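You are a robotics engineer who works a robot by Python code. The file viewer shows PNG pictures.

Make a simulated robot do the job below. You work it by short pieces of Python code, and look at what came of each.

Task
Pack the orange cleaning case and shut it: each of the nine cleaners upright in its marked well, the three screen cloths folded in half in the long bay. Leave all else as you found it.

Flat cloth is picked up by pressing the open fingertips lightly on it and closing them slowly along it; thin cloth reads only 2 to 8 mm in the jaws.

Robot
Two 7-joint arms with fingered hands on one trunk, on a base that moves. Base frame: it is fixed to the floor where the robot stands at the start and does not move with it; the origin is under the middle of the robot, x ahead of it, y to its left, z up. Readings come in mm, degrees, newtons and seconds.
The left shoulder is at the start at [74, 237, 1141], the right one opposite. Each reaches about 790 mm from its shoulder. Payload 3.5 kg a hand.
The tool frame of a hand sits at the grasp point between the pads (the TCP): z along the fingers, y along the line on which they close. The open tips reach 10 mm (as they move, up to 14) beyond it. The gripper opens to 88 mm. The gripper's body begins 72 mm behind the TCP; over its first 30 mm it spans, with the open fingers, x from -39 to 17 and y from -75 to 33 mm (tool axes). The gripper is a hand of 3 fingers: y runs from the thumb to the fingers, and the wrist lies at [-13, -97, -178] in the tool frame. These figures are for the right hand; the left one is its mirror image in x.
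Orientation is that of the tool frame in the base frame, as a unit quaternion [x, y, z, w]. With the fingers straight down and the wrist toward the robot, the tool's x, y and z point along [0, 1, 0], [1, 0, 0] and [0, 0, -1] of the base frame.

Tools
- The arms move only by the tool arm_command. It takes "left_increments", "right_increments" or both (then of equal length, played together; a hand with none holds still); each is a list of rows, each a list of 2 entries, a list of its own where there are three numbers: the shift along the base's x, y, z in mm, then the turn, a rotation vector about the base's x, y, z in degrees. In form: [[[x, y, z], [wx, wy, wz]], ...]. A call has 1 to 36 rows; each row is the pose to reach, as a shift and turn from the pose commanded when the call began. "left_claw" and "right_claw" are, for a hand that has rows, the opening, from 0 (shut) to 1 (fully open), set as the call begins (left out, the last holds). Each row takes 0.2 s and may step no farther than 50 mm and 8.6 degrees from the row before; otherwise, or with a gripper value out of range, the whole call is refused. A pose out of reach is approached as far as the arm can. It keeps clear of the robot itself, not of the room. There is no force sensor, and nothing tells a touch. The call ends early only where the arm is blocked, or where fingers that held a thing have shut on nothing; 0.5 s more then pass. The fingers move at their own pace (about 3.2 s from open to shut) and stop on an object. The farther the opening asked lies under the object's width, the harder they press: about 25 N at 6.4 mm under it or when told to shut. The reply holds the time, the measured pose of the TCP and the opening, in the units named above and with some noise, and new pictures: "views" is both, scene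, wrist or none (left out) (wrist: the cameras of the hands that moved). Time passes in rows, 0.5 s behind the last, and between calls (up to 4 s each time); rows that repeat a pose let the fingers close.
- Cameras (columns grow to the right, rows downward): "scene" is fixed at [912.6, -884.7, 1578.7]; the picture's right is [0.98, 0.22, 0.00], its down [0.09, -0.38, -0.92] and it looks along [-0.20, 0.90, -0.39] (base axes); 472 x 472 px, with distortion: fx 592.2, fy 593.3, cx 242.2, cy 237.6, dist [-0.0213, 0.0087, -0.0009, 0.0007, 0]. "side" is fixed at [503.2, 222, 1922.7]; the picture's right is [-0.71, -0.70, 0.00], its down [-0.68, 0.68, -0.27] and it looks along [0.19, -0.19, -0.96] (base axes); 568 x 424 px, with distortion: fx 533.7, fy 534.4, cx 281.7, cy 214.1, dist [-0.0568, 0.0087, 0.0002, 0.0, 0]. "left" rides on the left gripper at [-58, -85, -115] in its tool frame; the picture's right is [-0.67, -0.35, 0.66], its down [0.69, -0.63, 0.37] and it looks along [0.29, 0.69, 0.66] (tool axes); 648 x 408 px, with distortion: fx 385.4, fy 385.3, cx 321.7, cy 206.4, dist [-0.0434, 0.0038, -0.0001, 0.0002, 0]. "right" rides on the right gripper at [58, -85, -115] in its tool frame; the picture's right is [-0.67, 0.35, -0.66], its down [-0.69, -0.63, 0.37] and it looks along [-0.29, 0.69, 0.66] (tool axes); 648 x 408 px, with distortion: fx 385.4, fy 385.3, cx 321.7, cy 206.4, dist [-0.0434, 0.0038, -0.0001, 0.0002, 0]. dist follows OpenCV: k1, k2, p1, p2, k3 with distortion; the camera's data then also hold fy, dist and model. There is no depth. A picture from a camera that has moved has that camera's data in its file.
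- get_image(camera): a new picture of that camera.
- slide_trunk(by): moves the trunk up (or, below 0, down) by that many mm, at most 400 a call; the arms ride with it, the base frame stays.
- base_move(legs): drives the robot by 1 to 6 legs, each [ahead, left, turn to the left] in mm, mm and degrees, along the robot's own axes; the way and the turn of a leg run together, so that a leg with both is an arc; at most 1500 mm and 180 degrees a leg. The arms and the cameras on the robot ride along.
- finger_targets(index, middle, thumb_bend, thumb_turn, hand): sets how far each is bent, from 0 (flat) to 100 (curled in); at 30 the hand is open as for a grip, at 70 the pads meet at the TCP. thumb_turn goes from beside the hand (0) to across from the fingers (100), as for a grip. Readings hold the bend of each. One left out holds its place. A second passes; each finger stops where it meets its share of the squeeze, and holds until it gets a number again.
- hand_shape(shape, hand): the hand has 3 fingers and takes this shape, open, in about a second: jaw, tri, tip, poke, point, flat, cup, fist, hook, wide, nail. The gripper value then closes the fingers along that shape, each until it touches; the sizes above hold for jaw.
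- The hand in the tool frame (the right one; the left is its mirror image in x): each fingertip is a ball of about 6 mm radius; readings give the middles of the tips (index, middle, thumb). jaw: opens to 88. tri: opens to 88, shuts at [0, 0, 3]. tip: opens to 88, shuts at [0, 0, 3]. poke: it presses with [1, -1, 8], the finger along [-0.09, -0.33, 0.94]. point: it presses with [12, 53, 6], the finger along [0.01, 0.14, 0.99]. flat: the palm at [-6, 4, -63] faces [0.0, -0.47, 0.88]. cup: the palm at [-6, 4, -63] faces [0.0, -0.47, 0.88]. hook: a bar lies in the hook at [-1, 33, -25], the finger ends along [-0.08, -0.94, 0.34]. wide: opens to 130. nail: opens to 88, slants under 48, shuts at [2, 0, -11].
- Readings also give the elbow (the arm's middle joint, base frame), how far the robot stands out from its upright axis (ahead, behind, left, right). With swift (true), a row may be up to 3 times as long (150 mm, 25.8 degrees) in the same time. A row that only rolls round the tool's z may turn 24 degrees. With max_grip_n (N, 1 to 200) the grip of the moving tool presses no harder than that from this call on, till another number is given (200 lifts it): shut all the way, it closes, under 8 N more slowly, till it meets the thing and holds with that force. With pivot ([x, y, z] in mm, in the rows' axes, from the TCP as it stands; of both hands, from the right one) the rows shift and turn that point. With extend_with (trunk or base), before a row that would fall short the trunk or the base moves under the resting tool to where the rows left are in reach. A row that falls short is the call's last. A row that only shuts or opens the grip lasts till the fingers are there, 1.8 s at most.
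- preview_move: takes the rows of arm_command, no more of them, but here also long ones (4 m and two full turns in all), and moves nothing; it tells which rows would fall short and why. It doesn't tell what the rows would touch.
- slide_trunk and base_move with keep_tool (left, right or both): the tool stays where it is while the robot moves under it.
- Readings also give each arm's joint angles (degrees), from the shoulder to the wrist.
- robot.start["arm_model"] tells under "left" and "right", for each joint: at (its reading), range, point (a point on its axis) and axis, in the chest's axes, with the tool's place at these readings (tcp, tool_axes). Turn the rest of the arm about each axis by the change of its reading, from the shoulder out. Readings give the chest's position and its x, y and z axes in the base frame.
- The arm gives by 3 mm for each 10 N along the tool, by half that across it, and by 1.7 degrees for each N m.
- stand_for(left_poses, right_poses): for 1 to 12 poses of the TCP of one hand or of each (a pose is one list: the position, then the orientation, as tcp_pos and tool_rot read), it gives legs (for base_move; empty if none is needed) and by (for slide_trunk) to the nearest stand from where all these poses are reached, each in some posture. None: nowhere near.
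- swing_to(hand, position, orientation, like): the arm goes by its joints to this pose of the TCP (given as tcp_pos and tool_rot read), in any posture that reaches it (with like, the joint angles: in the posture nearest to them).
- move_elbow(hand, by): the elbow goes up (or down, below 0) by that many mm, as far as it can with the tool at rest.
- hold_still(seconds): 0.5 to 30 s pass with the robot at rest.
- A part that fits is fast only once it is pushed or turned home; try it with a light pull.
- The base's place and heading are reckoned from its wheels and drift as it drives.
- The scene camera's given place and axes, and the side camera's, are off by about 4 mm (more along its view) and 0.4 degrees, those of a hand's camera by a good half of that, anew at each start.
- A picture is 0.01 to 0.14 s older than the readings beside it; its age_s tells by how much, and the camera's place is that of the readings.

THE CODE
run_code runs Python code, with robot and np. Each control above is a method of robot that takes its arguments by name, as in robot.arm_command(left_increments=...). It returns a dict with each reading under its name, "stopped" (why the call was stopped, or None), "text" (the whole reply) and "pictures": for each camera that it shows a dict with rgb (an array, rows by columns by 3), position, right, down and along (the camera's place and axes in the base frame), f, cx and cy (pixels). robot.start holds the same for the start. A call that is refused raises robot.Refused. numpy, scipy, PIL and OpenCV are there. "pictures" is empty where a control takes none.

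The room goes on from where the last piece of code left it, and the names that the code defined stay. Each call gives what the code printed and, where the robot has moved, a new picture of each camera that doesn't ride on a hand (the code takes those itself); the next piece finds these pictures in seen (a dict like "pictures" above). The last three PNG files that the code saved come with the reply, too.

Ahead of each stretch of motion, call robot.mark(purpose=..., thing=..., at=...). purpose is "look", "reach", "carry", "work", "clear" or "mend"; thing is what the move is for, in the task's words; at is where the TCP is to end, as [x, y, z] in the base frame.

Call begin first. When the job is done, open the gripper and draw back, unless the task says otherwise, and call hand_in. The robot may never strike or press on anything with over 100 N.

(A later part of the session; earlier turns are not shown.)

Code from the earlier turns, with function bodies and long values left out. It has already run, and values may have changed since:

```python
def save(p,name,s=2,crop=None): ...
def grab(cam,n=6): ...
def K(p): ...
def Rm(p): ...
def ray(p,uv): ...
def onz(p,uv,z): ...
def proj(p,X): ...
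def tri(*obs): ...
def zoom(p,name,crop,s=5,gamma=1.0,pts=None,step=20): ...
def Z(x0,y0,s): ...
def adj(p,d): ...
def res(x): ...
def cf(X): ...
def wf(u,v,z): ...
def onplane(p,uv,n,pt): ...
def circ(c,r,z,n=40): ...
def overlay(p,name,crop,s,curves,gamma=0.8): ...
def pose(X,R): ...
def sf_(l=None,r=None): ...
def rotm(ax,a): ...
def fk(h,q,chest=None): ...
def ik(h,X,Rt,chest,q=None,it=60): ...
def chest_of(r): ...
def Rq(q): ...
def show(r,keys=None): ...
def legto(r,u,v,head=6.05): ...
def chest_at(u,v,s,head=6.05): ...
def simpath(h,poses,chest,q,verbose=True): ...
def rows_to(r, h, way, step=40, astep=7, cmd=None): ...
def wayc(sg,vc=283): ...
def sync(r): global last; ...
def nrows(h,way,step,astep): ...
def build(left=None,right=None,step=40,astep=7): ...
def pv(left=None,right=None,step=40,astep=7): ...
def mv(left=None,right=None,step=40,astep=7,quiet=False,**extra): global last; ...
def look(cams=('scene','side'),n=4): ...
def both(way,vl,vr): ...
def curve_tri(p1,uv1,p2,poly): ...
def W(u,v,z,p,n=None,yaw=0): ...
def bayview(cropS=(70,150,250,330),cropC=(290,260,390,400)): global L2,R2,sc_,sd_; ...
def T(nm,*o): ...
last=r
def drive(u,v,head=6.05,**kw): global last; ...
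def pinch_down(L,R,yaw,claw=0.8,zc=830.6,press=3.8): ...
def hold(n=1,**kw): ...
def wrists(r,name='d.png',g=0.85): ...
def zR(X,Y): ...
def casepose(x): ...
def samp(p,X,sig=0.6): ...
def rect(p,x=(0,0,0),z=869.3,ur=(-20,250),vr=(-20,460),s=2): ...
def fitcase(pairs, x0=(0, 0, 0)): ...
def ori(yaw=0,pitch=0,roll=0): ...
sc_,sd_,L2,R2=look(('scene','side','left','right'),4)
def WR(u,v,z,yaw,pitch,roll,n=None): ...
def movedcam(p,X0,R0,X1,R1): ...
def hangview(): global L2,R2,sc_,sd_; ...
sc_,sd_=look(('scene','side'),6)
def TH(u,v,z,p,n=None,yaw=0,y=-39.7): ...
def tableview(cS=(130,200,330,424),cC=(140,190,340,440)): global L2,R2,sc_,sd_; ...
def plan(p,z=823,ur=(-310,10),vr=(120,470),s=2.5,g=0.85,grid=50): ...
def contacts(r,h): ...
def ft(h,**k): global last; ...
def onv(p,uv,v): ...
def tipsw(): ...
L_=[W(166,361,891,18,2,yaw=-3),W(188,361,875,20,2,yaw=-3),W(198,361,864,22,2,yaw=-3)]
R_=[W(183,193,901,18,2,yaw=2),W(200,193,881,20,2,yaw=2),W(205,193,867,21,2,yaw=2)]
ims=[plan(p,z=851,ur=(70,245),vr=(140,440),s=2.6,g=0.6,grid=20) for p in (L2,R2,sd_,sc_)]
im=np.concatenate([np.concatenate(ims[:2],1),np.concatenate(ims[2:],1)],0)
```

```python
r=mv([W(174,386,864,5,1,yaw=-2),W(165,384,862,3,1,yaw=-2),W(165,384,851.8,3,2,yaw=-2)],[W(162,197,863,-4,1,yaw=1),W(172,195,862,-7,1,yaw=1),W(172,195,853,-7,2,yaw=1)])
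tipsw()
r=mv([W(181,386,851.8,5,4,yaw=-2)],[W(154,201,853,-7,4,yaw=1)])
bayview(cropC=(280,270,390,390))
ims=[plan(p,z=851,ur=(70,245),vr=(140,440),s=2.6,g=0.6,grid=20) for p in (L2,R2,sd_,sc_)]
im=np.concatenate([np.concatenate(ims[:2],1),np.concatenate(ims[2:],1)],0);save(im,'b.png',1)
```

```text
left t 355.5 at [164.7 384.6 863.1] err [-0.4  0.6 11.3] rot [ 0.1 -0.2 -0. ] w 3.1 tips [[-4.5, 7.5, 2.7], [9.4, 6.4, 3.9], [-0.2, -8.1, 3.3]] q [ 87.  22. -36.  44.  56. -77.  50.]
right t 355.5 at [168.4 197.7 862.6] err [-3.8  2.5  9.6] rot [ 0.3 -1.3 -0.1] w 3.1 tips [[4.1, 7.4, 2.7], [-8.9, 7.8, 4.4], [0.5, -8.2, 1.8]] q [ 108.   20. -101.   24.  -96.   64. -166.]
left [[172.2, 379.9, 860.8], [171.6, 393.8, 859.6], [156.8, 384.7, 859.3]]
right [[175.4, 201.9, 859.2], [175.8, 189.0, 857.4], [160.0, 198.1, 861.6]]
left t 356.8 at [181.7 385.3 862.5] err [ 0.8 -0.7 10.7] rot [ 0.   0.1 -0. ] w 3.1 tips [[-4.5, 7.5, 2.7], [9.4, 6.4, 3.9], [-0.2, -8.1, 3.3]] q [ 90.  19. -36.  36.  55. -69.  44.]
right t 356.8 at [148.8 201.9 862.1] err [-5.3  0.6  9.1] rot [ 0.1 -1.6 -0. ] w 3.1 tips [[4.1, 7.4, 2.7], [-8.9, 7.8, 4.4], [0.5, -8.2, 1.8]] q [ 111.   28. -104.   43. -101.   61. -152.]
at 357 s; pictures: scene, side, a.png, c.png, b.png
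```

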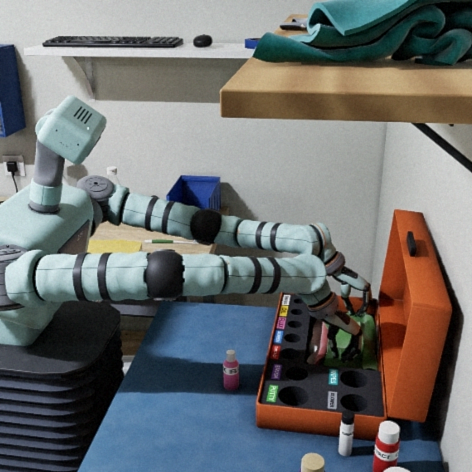

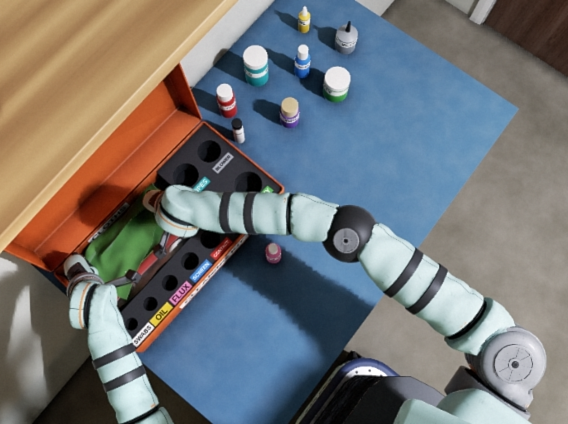

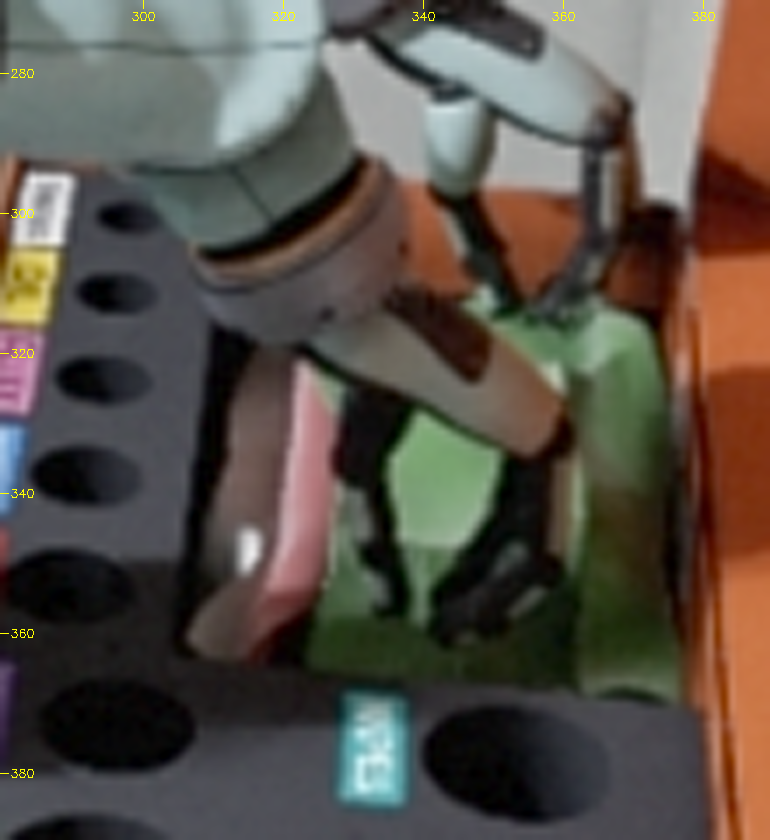

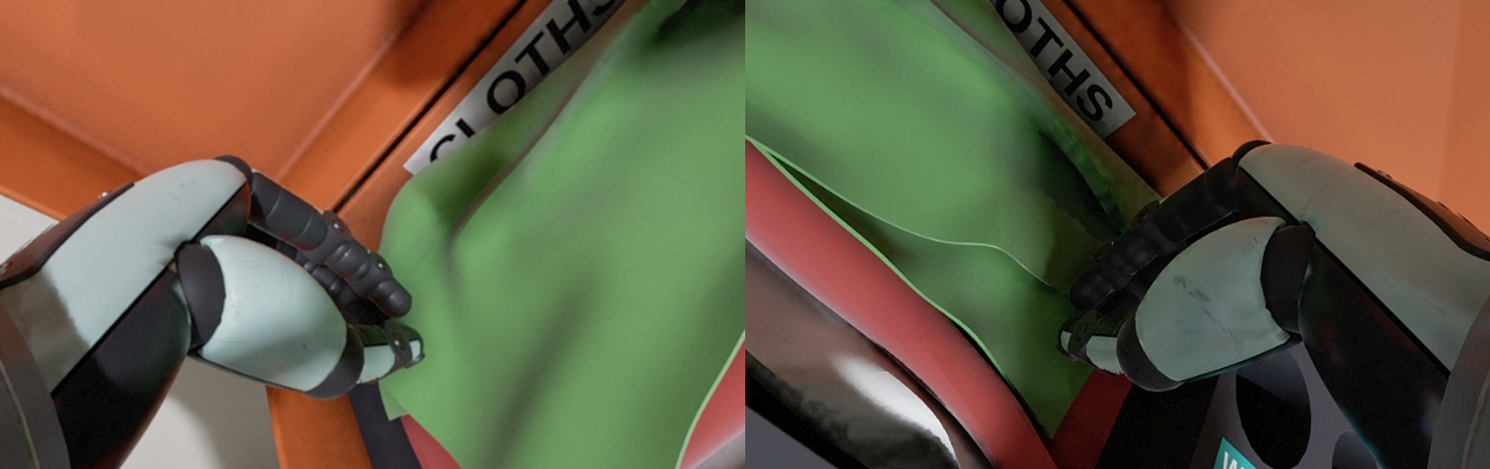

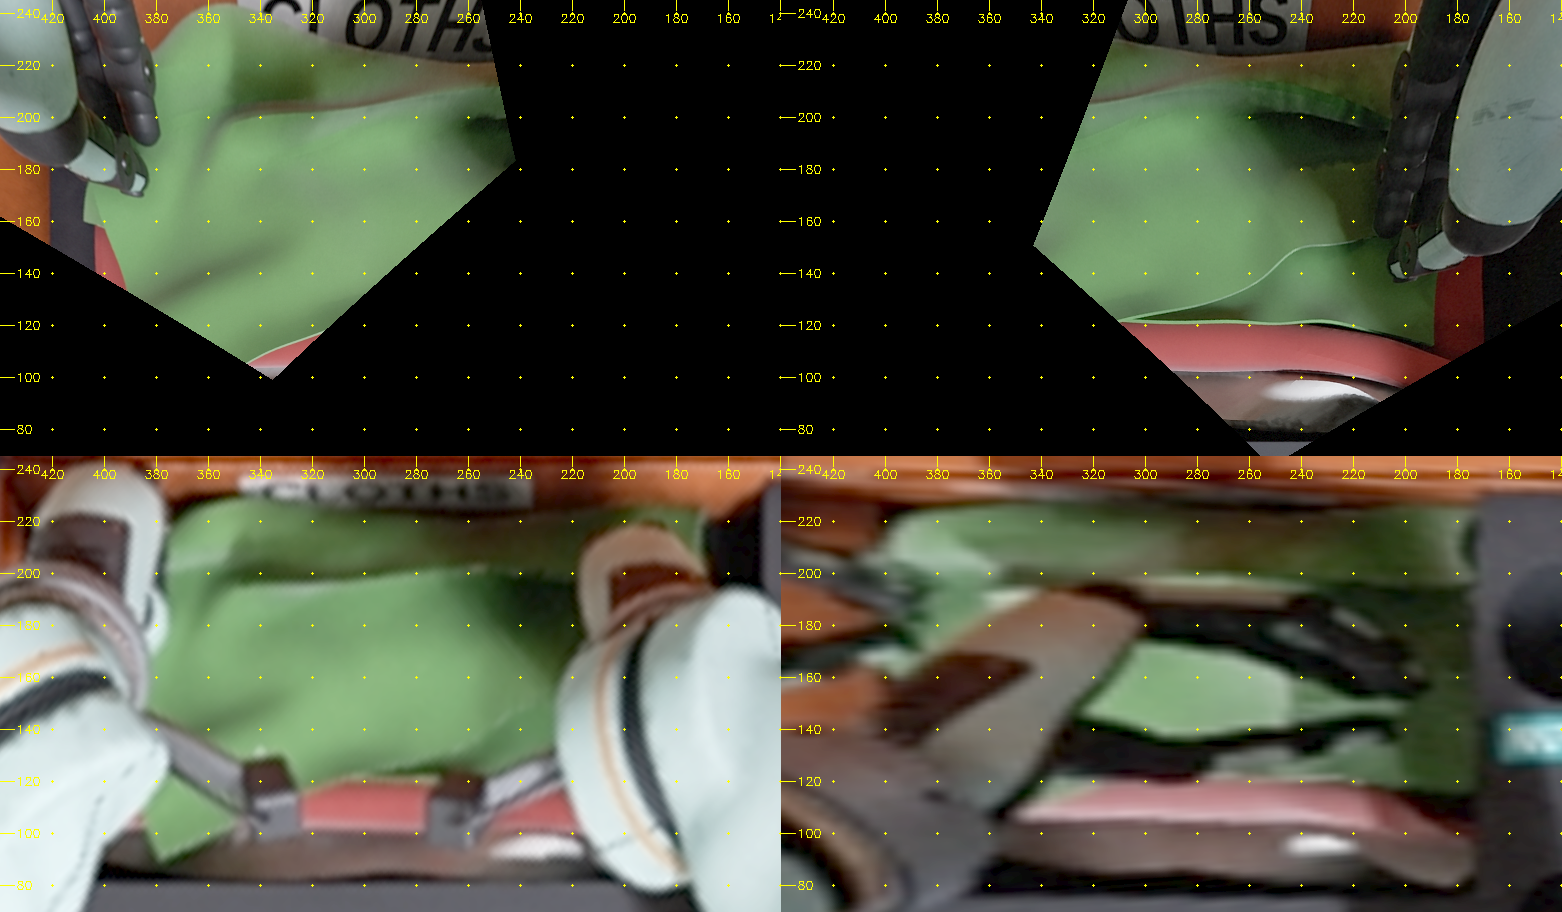

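```python
print(last['text'][:300]);print(list(last.keys()))
sync(last)
_mv0=mv
def mv(left=None,right=None,step=40,astep=7,quiet=False,**extra):
    r=_mv0(left,right,step,astep,quiet,**extra)
    t=[l for l in r['text'].split('\n') if 'short' in l.lower()]
    if t: print('!! SHORT',t);sync(r)
    return r
r=mv([W(172,385,863,4,1,yaw=-2),W(165,384,862,3,1,yaw=-2)],[W(146,198,866,-3,1,yaw=1),W(144,195,866,1,1,yaw=1)])
ft('right',index=45,middle=45,thumb_bend=88)
r=mv([W(165,384,851.8,3,3,yaw=-2)],[W(144,195,852,1,3,yaw=1)])
tipsw()
r=mv([W(181,386,851.8,5,4,yaw=-2)],[W(126,201,852,1,4,yaw=1)])
bayview(cropC=(280,270,390,390))
ims=[plan(p,z=851,ur=(70,245),vr=(140,440),s=2.6,g=0.6,grid=20) for p in (L2,R2,sd_,sc_)]
im=np.concatenate([np.concatenate(ims[:2],1),np.concatenate(ims[2:],1)],0);save(im,'b.png',1)
```

```text
clock: 356.8
left_tcp_pos: [902.4, 370.0, 862.5]
left_tool_rot: [0.698, 0.714, 0.031, 0.03]
left_gripper_width: 3.1
left_shape: jaw
left_bend: [69.0, 69.0, 69.0, 100.0]
left_fingertips: [[-4.5, 7.5, 2.7], [9.4, 6.4, 3.9], [-0.2, -8.1, 3.3]]
left_joint angles: [90.3, 19.2, -36.3, 35.5, 54.9, -69.4, 4
['stopped', 'text', 'clock', 'left_tcp_pos', 'left_tool_rot', 'left_gripper_width', 'left_shape', 'left_bend', 'left_fingertips', 'left_joint angles', 'left_elbow', 'right_tcp_pos', 'right_tool_rot', 'right_gripper_width', 'right_shape', 'right_bend', 'right_fingertips', 'right_joint angles', 'right_elbow', "left joints allow a turn about the tool's z of", "right joints allow a turn about the tool's z of", 'trunk travel left (down, up)', 'robot x, y, heading', 'stands out', 'chest position', 'chest axes', 'pictures']
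left t 357.6 at [163.6 385.  861.8] err [-1.5  0.9 -0.2] rot [ 0.2  0.  -0. ] w 3.1 tips [[-4.5, 7.5, 2.7], [9.4, 6.4, 3.9], [-0.2, -8.1, 3.3]] q [ 87.  21. -36.  45.  56. -77.  50.]
right t 357.6 at [143.7 194.9 867. ] err [-0.3 -0.1  1. ] rot [ 0.   0.3 -0.1] w 3.1 tips [[4.1, 7.4, 2.7], [-8.9, 7.8, 4.4], [0.5, -8.2, 1.8]] q [ 113.   34. -108.   57. -110.   54. -135.]
right None [45.0, 45.0, 96.0, 83.0] [[4.8, 33.0, 3.8], [-9.0, 32.6, 3.5], [4.9, 19.0, -13.5]] [143.5 195.1 866.3] [-0.5  0.   0.3]
left t 359.7 at [163.9 384.6 851.4] err [-1.2  0.5 -0.4] rot [ 0.  0. -0.] w 3.1 tips [[-4.5, 7.5, 2.7], [8.6, 7.3, 3.2], [-0.2, -8.1, 3.3]] q [ 86.  21. -36.  44.  55. -76.  49.]
right t 359.7 at [143.3 195.1 852.2] err [-0.7  0.   0.2] rot [-0.   0.3 -0.1] w 6.6 tips [[4.8, 33.0, 3.8], [-9.0, 32.6, 3.5], [3.6, 18.7, -13.0]] q [ 112.   34. -108.   57. -110.   53. -134.]
left [[171.3, 379.8, 849.1], [171.6, 392.9, 848.6], [156.0, 384.7, 847.7]]
right [[176.2, 200.4, 848.8], [176.0, 186.6, 849.1], [161.8, 199.0, 865.4]]
left t 360.9 at [180.5 386.4 851.8] err [-0.5  0.4  0. ] rot [ 0.1  0.1 -0. ] w 3.1 tips [[-4.5, 7.5, 2.7], [8.6, 7.3, 3.2], [-0.2, -8.1, 3.3]] q [ 89.  19. -36.  36.  54. -68.  44.]
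right t 360.9 at [125.5 201.1 852.5] err [-0.5  0.1  0.5] rot [ 0.   0.3 -0.1] w 6.6 tips [[4.8, 33.0, 3.8], [-9.0, 32.6, 3.5], [2.3, 19.1, -12.9]] q [ 114.   36. -109.   64. -114.   54. -128.]
at 361 s; pictures: scene, side, a.png, c.png, b.png
```

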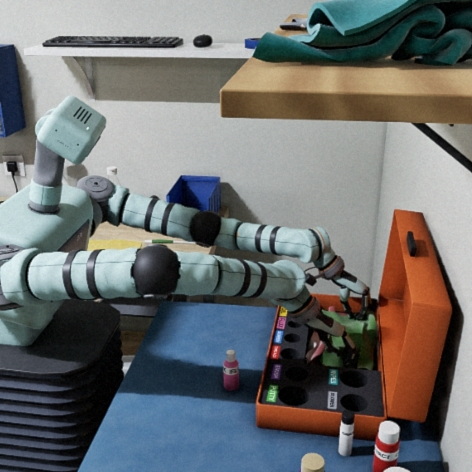

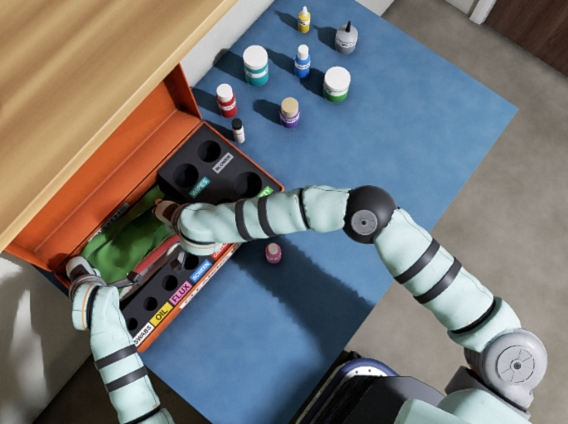

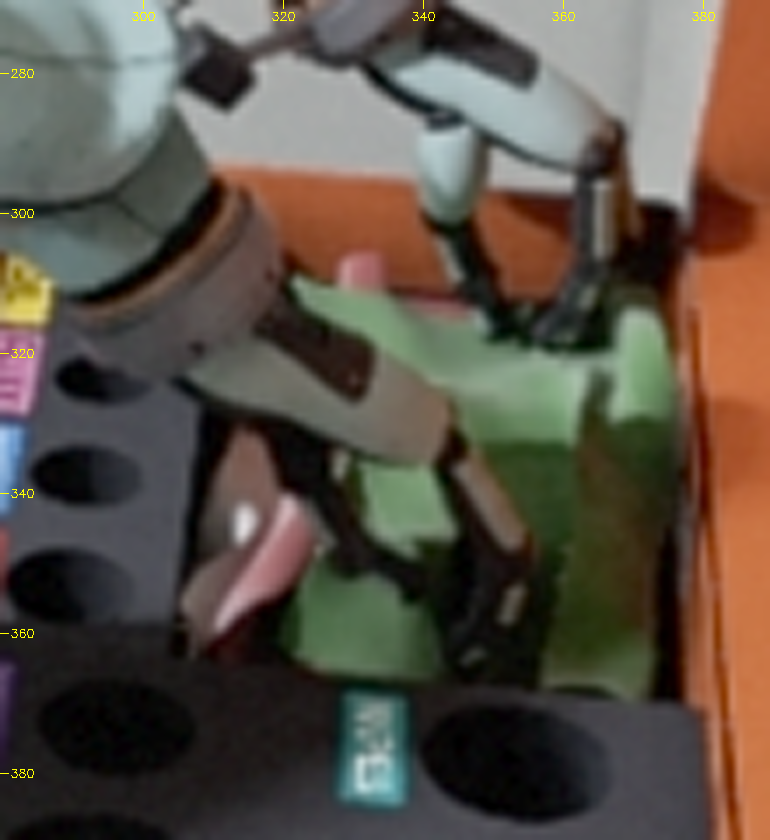

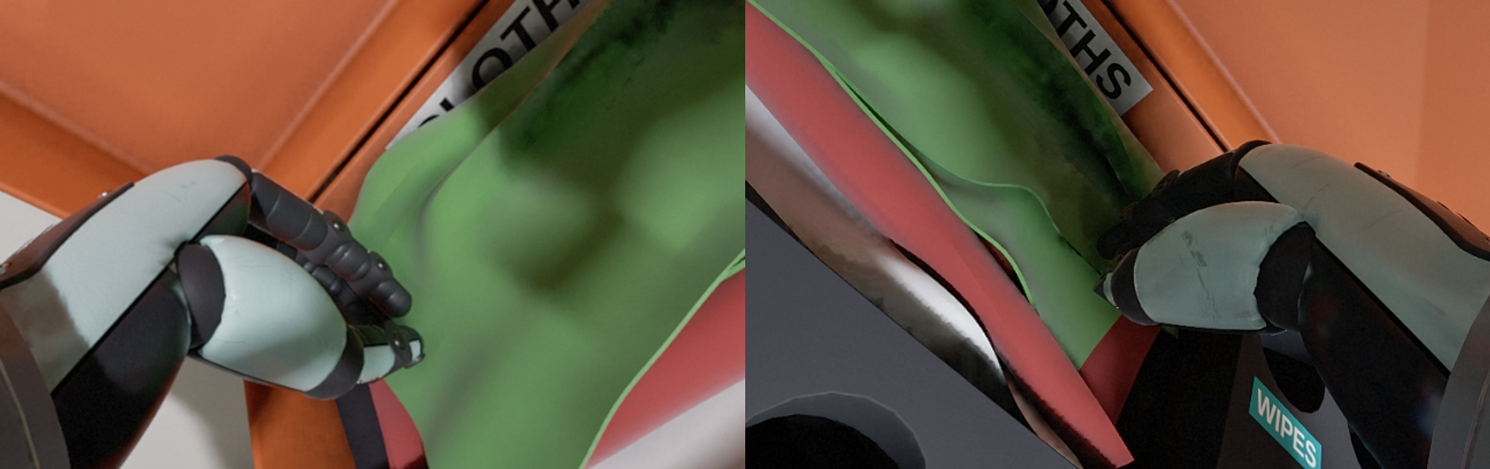

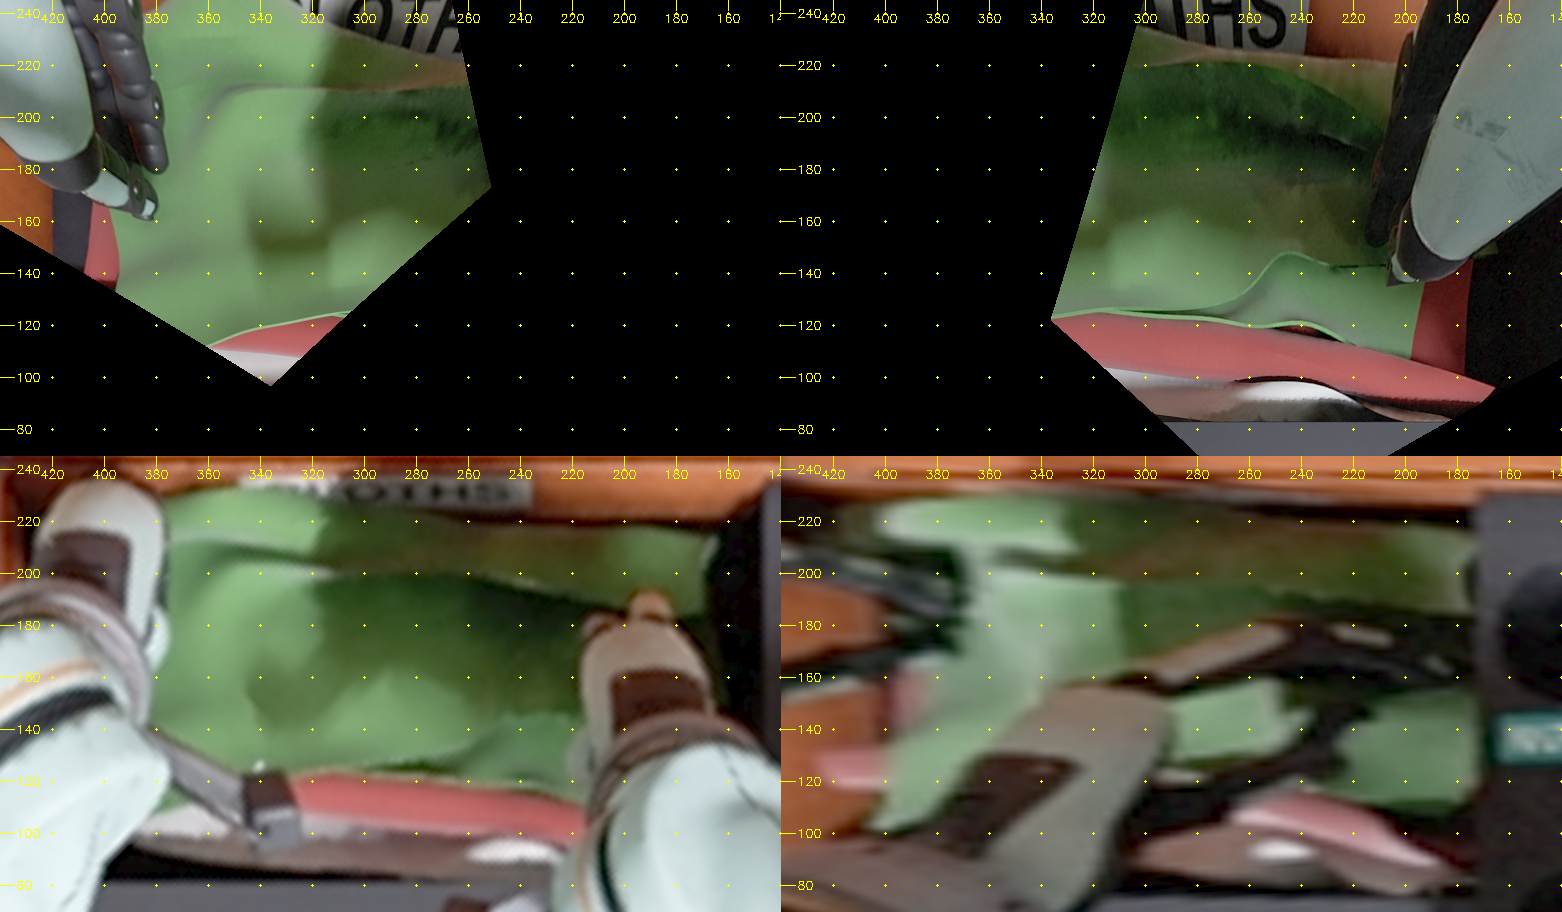

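```python
r=mv([W(165,384,851.8,3,3,yaw=-2),W(165,384,866,3,1,yaw=-2),W(150,395,915,3,2,yaw=-2)],[W(126,201,858,1,3,yaw=1),W(130,198,872,1,1,yaw=1),W(145,172,915,2,2,yaw=1)])
bayview(cropC=(280,270,390,390))
ims=[plan(p,z=853,ur=(70,245),vr=(140,440),s=2.6,g=0.6,grid=20) for p in (L2,R2,sd_,sc_)]
im=np.concatenate([np.concatenate(ims[:2],1),np.concatenate(ims[2:],1)],0);save(im,'b.png',1)
```

```text
left t 362.6 at [149.  396.3 914.3] err [-1.   1.2 -0.7] rot [ 0.1 -0.1 -0. ] w 3.1 tips [[-4.5, 7.5, 2.7], [8.6, 7.3, 3.2], [-0.2, -8.1, 3.3]] q [ 88.  27. -34.  55.  62. -88.  55.]
right t 362.6 at [144.7 171.9 916.1] err [-0.3 -0.1  1.1] rot [ 0.3  0.1 -0. ] w 6.6 tips [[4.8, 33.0, 3.8], [-9.0, 32.6, 3.5], [2.3, 19.1, -12.9]] q [ 118.   40. -107.   62. -108.   56. -138.]
at 363 s; pictures: scene, side, a.png, c.png, b.png
```

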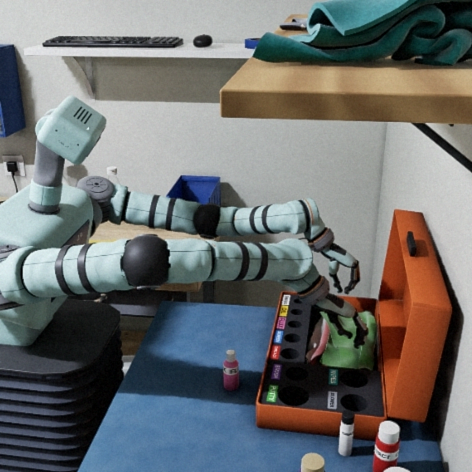

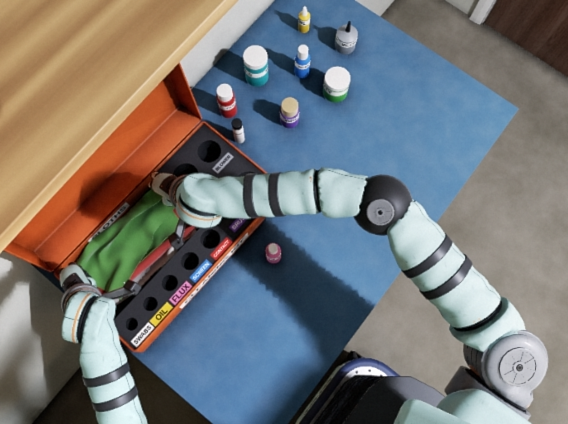

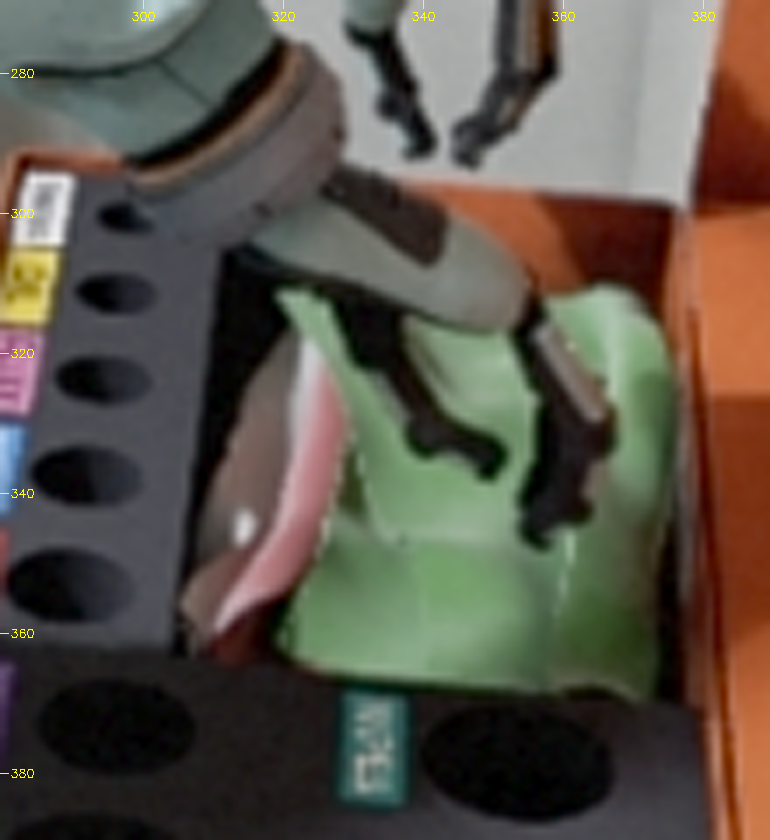

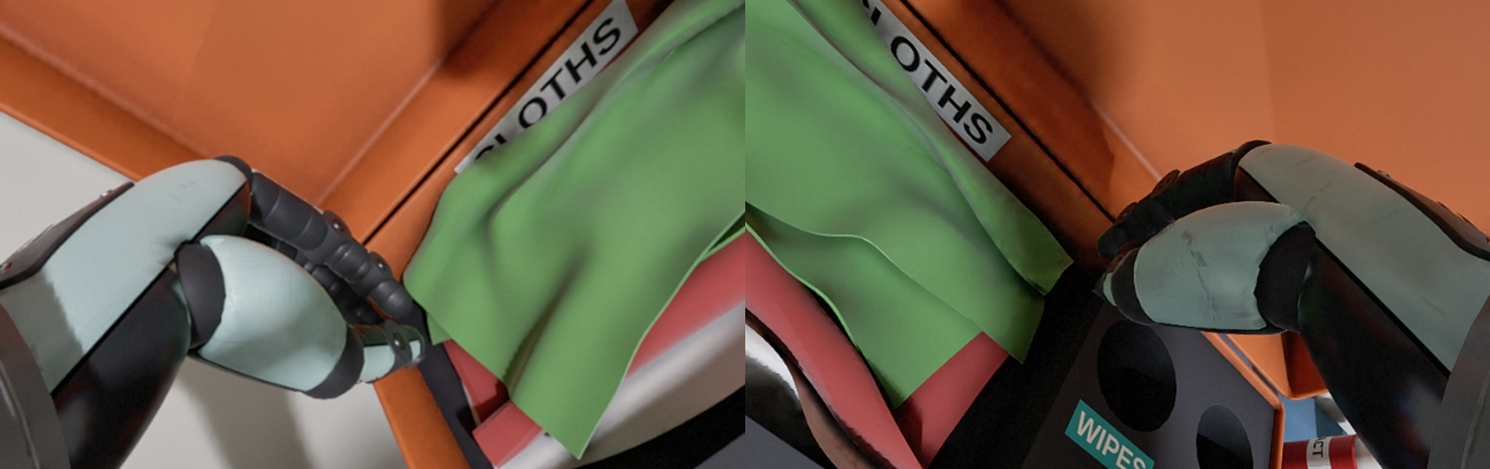

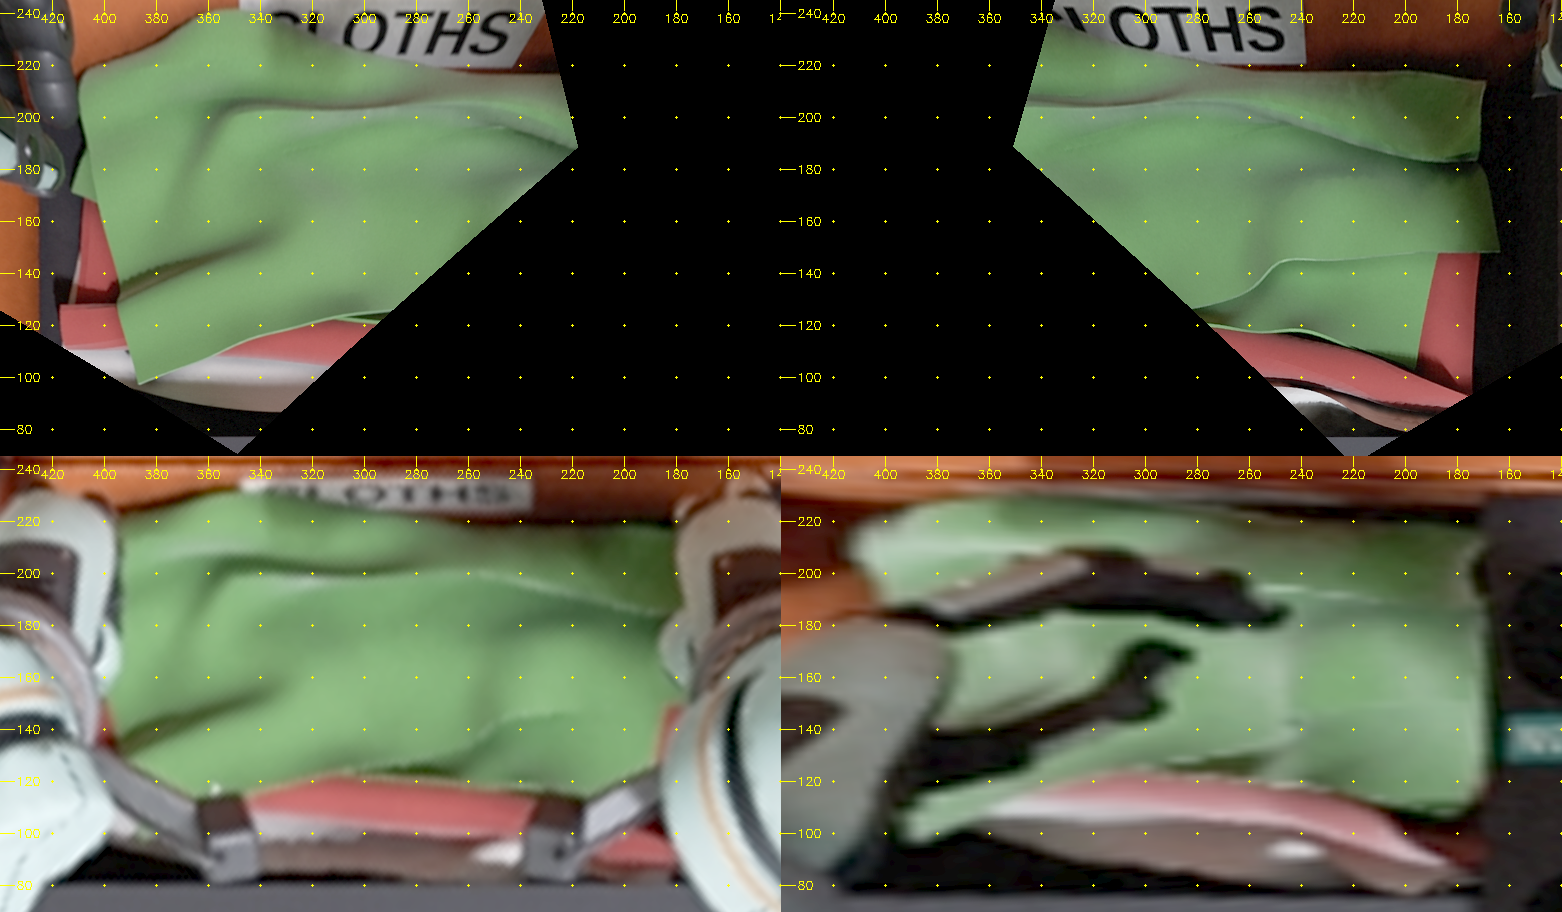

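```python
ft('left',index=37,middle=37,thumb_bend=69);ft('right',thumb_bend=69,index=35,middle=35)
r=mv([W(167,388,880,6,1,yaw=-2),W(169.5,388,864,6,1,yaw=-2),W(169.5,388,852.3,6,2,yaw=-2)],[W(165,190,880,6,1,yaw=1),W(168,190,864,6,1,yaw=1),W(168,190,852.3,6,2,yaw=1)])
tipsw()
ft('left',index=56,middle=56);ft('right',index=55,middle=55)
tipsw()
bayview(cropC=(280,270,390,390))
im=np.concatenate([L2['rgb'][130:408,230:520],R2['rgb'][130:408,130:420]],1);save(((im/255.)**0.55*255).astype(np.uint8),'b.png',2.7)
```

```text
left None [37.0, 37.0, 71.0, 100.0] [[-5.1, 43.3, 2.9], [8.5, 41.9, 2.9], [-0.2, -8.1, 3.3]] [149.8 395.6 915.1] [-0.2  0.6  0.1]
right None [35.0, 35.0, 69.0, 100.0] [[5.4, 43.8, 3.1], [-8.4, 44.2, 3.0], [-0.5, -7.0, 1.8]] [144.1 172.2 915.5] [-0.9  0.1  0.5]
left t 366.7 at [169.2 388.7 851.8] err [-0.3  0.7 -0.5] rot [ 0.  -0.2 -0. ] w 35.1 tips [[-5.1, 43.3, 2.9], [8.5, 41.9, 2.9], [-0.2, -8.1, 3.3]] q [ 85.  23. -37.  47.  54. -72.  50.]
right t 366.7 at [167.5 190.2 852.8] err [-0.5  0.1  0.5] rot [ 0.1  0.2 -0. ] w 37.4 tips [[5.4, 43.8, 3.1], [-8.4, 44.2, 3.0], [-0.7, -7.7, 1.3]] q [ 110.   32. -108.   53. -114.   48. -131.]
left [[212.4, 382.1, 853.6], [211.5, 395.7, 853.5], [161.5, 388.8, 847.6]]
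right [[211.3, 196.3, 854.2], [211.9, 182.5, 854.3], [160.0, 189.3, 850.7]]
left None [56.0, 56.0, 70.0, 100.0] [[-5.1, 21.7, 3.7], [8.7, 21.8, 2.9], [-0.4, -7.2, 3.2]] [169.  388.8 852. ] [-0.5  0.8 -0.3]
right None [54.0, 55.0, 69.0, 100.0] [[5.1, 22.8, 4.0], [-9.4, 22.6, 3.6], [-0.2, -7.2, 2.4]] [167.3 190.1 852.8] [-0.7  0.   0.5]
left [[190.6, 382.7, 850.6], [191.3, 396.7, 851.6], [162.2, 388.6, 848.1]]
right [[190.3, 195.5, 851.2], [190.3, 181.0, 851.5], [160.4, 189.8, 849.7]]
at 368 s; pictures: scene, side, a.png, c.png, b.png
```

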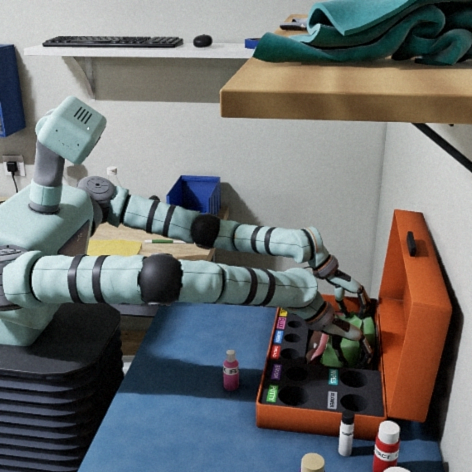

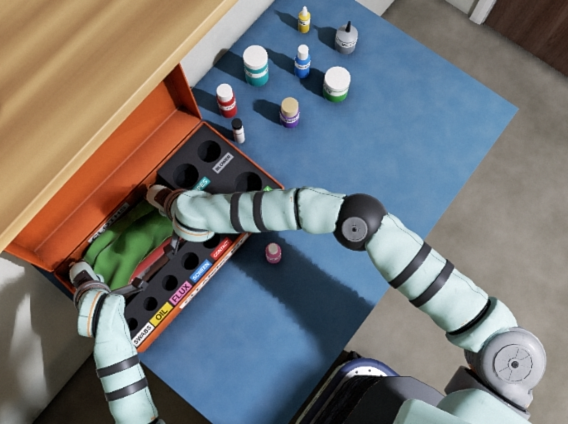

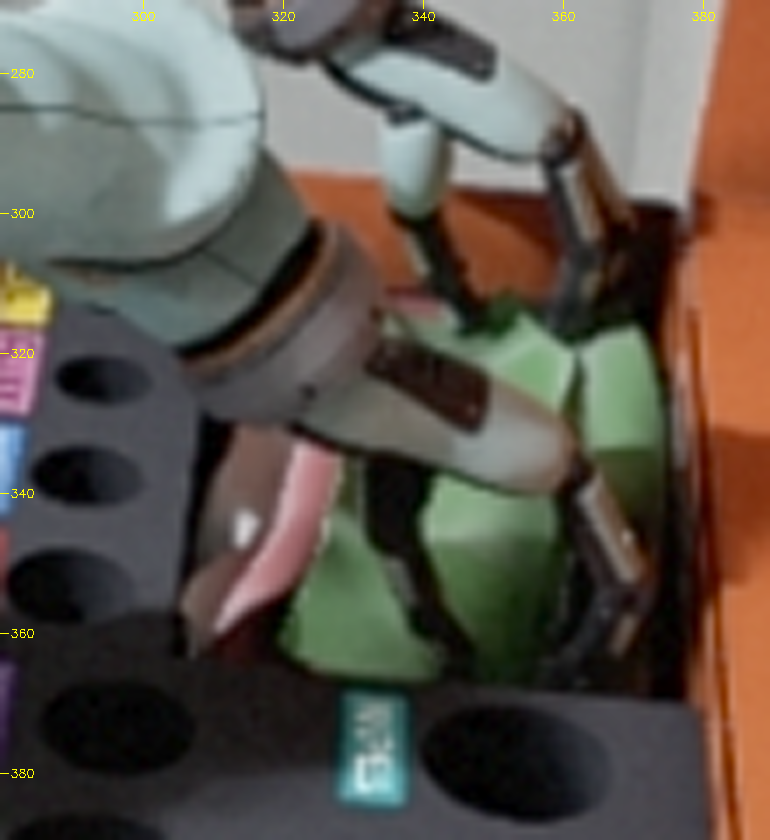

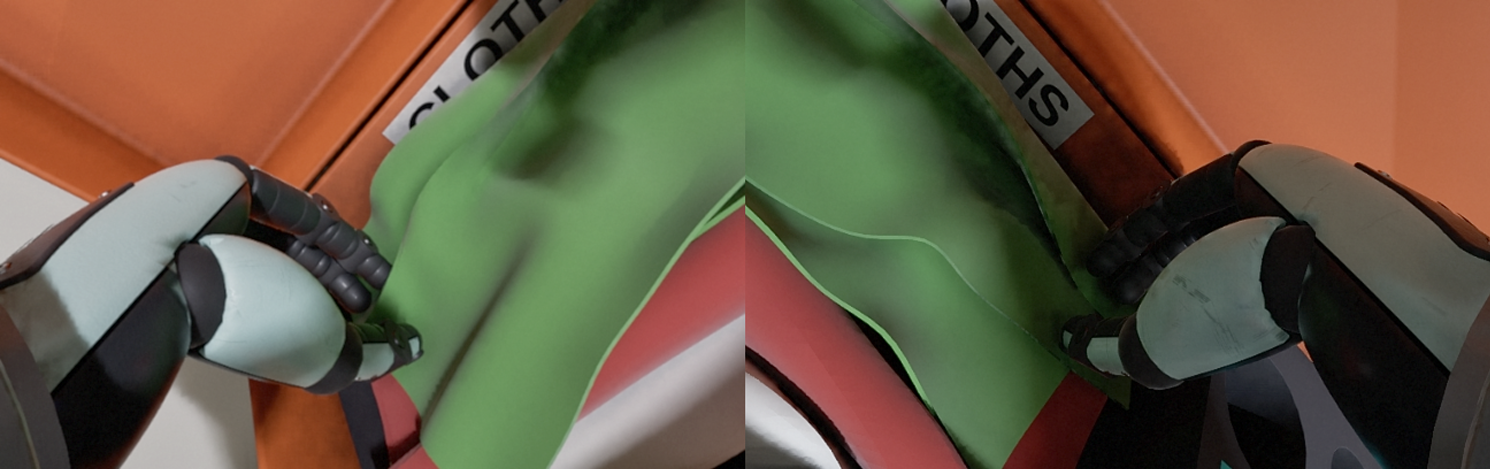

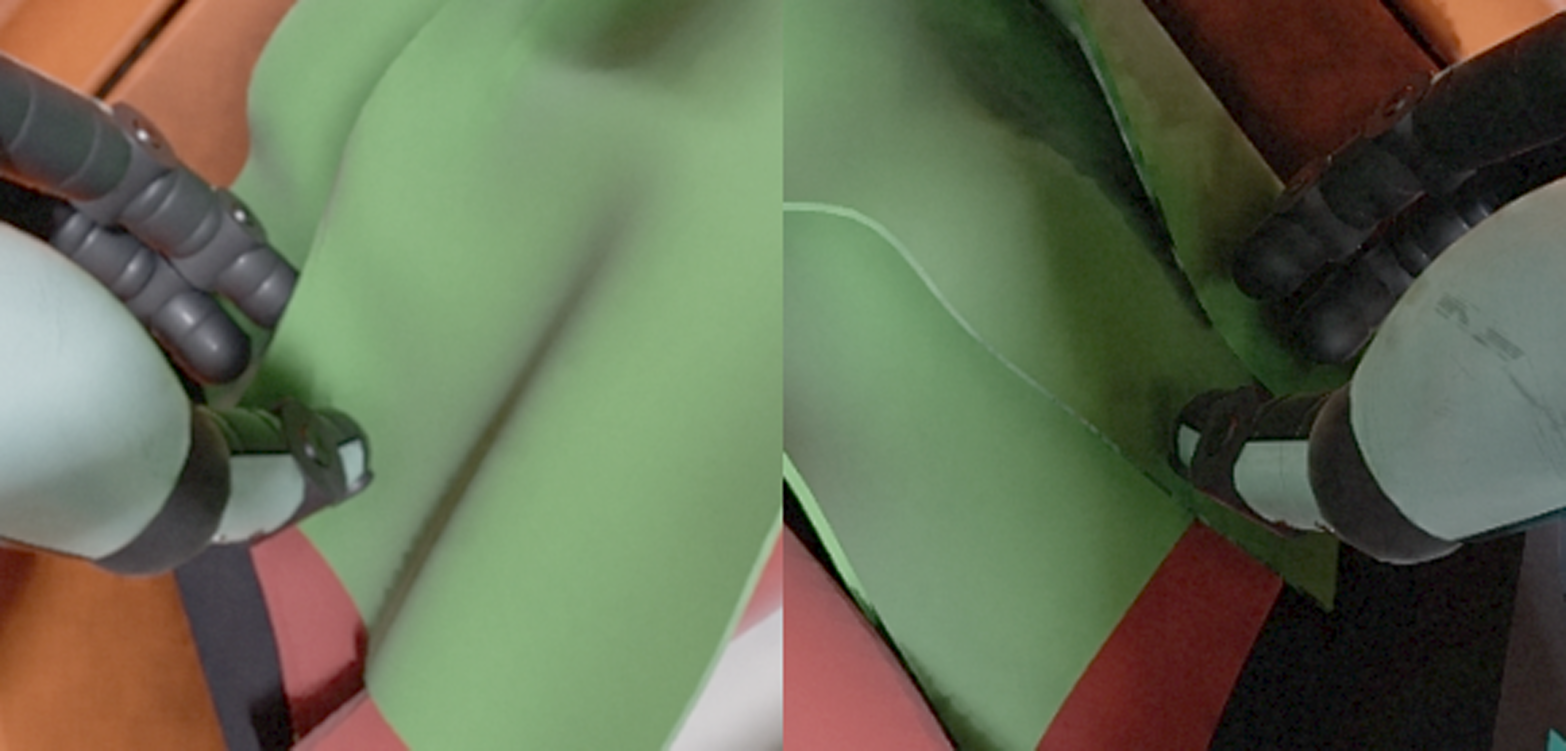

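```python
r=mv([W(171,388,854,4,7,yaw=-2)],[W(168,190,852.8,4,7,yaw=1)],left_claw=0,right_claw=0)
r=mv([W(169,388,866,4,2,yaw=-2),W(163,388,884,4,2,yaw=-2)],[W(166,190,865,4,2,yaw=1),W(160,190,884,4,2,yaw=1)])
bayview(cropC=(280,270,390,390))
```

```text
left t 370.3 at [171.1 389.1 853.8] err [ 0.1  1.1 -0.2] rot [ 0.1 -0.4 -0. ] w 0.0 tips [[-10.1, 6.5, 4.5], [9.2, 3.1, 3.6], [-1.6, -2.3, 2.8]] q [ 87.  21. -37.  42.  55. -73.  48.]
right t 370.3 at [167.1 190.1 853.4] err [-0.9  0.   0.6] rot [ 0.3  0.1 -0. ] w 0.0 tips [[5.2, -1.4, 2.0], [-7.4, 2.6, 4.2], [-1.4, 1.3, 1.1]] q [ 110.   32. -107.   51. -110.   50. -136.]
left t 371.6 at [162.7 389.1 883.7] err [-0.3  1.  -0.3] rot [-0.   0.1 -0. ] w 0.0 tips [[-5.1, 7.1, 3.9], [7.5, 2.9, 3.9], [0.1, -0.1, 2.9]] q [ 88.  23. -35.  48.  58. -80.  51.]
right t 371.6 at [159.  190.4 884.8] err [-1.   0.4  0.8] rot [ 0.3  0.  -0.1] w 0.0 tips [[6.8, 1.3, 3.2], [-9.7, 2.8, 3.5], [-1.9, -1.9, 2.4]] q [ 114.   35. -107.   56. -110.   52. -135.]
at 372 s; pictures: scene, side, b.png, a.png, c.png
```

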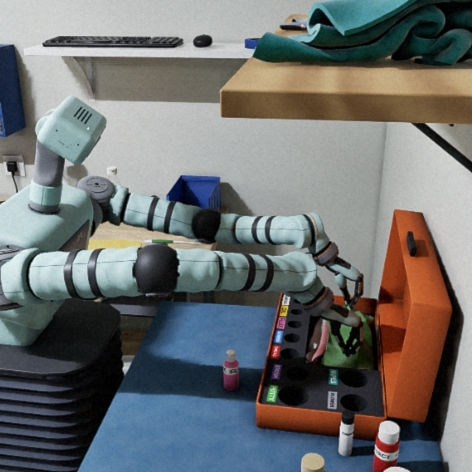

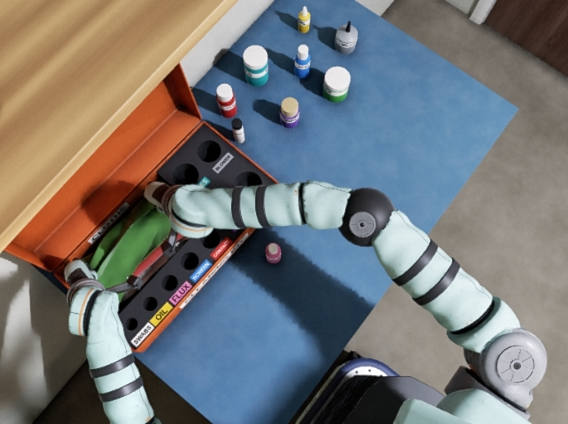

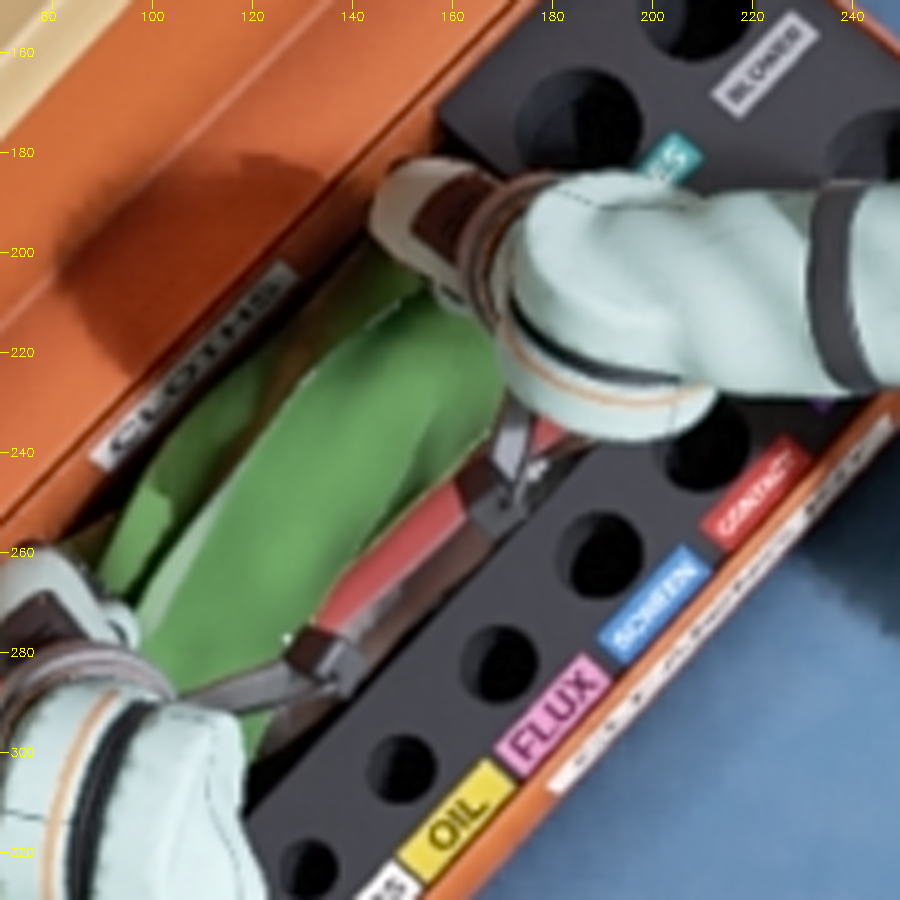

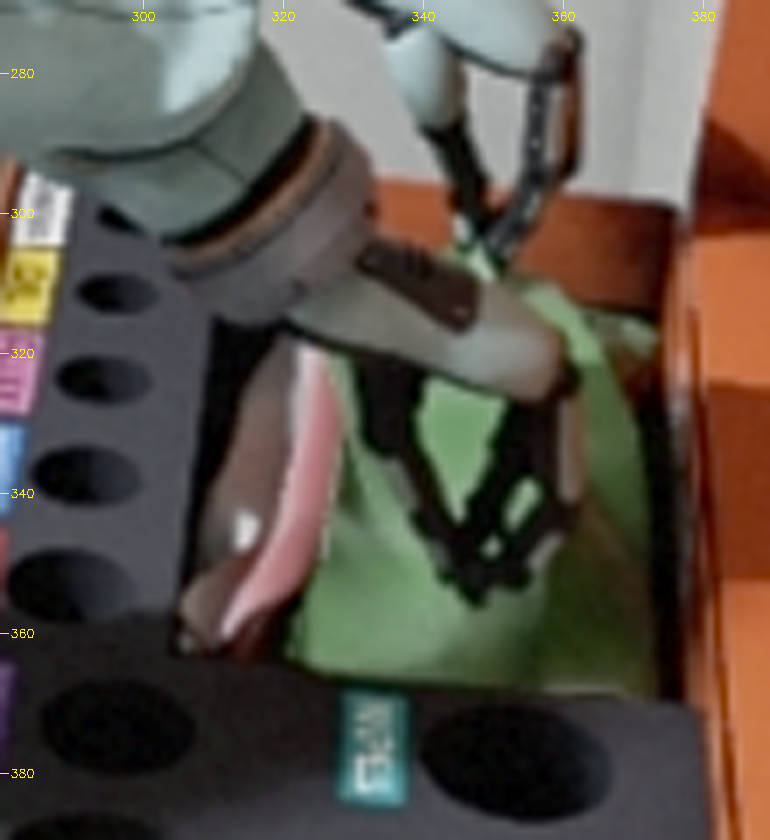

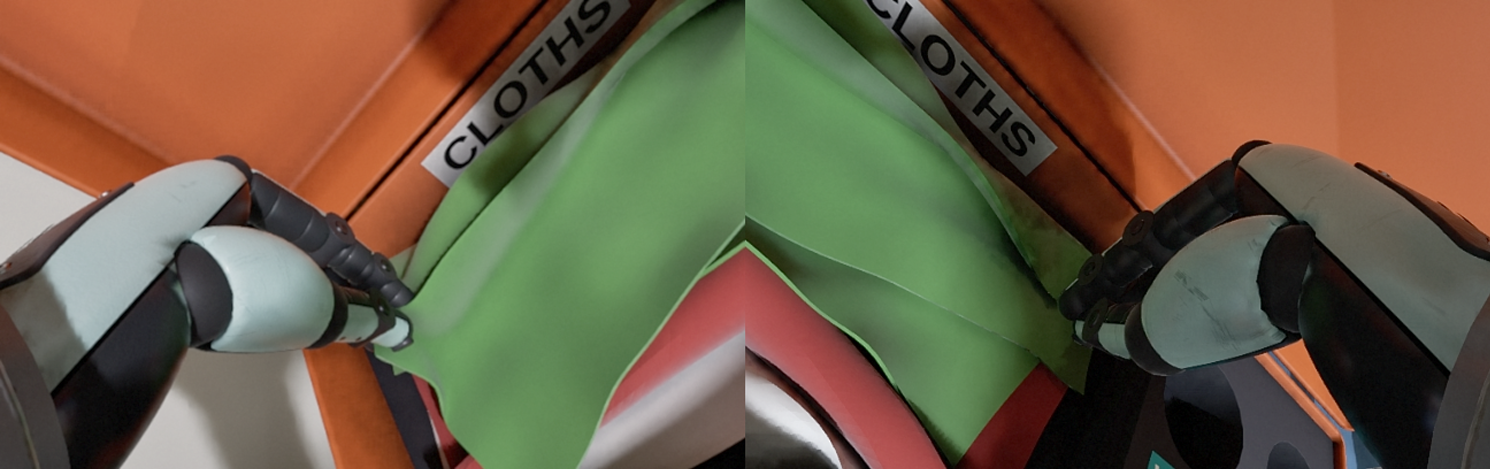

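```python
ims=[plan(p,z=853,ur=(70,245),vr=(140,440),s=2.6,g=0.55,grid=20) for p in (L2,R2,sd_,sc_)]
im=np.concatenate([np.concatenate(ims[:2],1),np.concatenate(ims[2:],1)],0);save(im,'a.png',1)
zoom(R2,'b.png',(100,60,360,380),3.2,0.45);zoom(sc_,'c.png',(315,295,385,378),11,0.5,step=5)
```

```text
at 372 s; pictures: a.png, b.png, c.png
```

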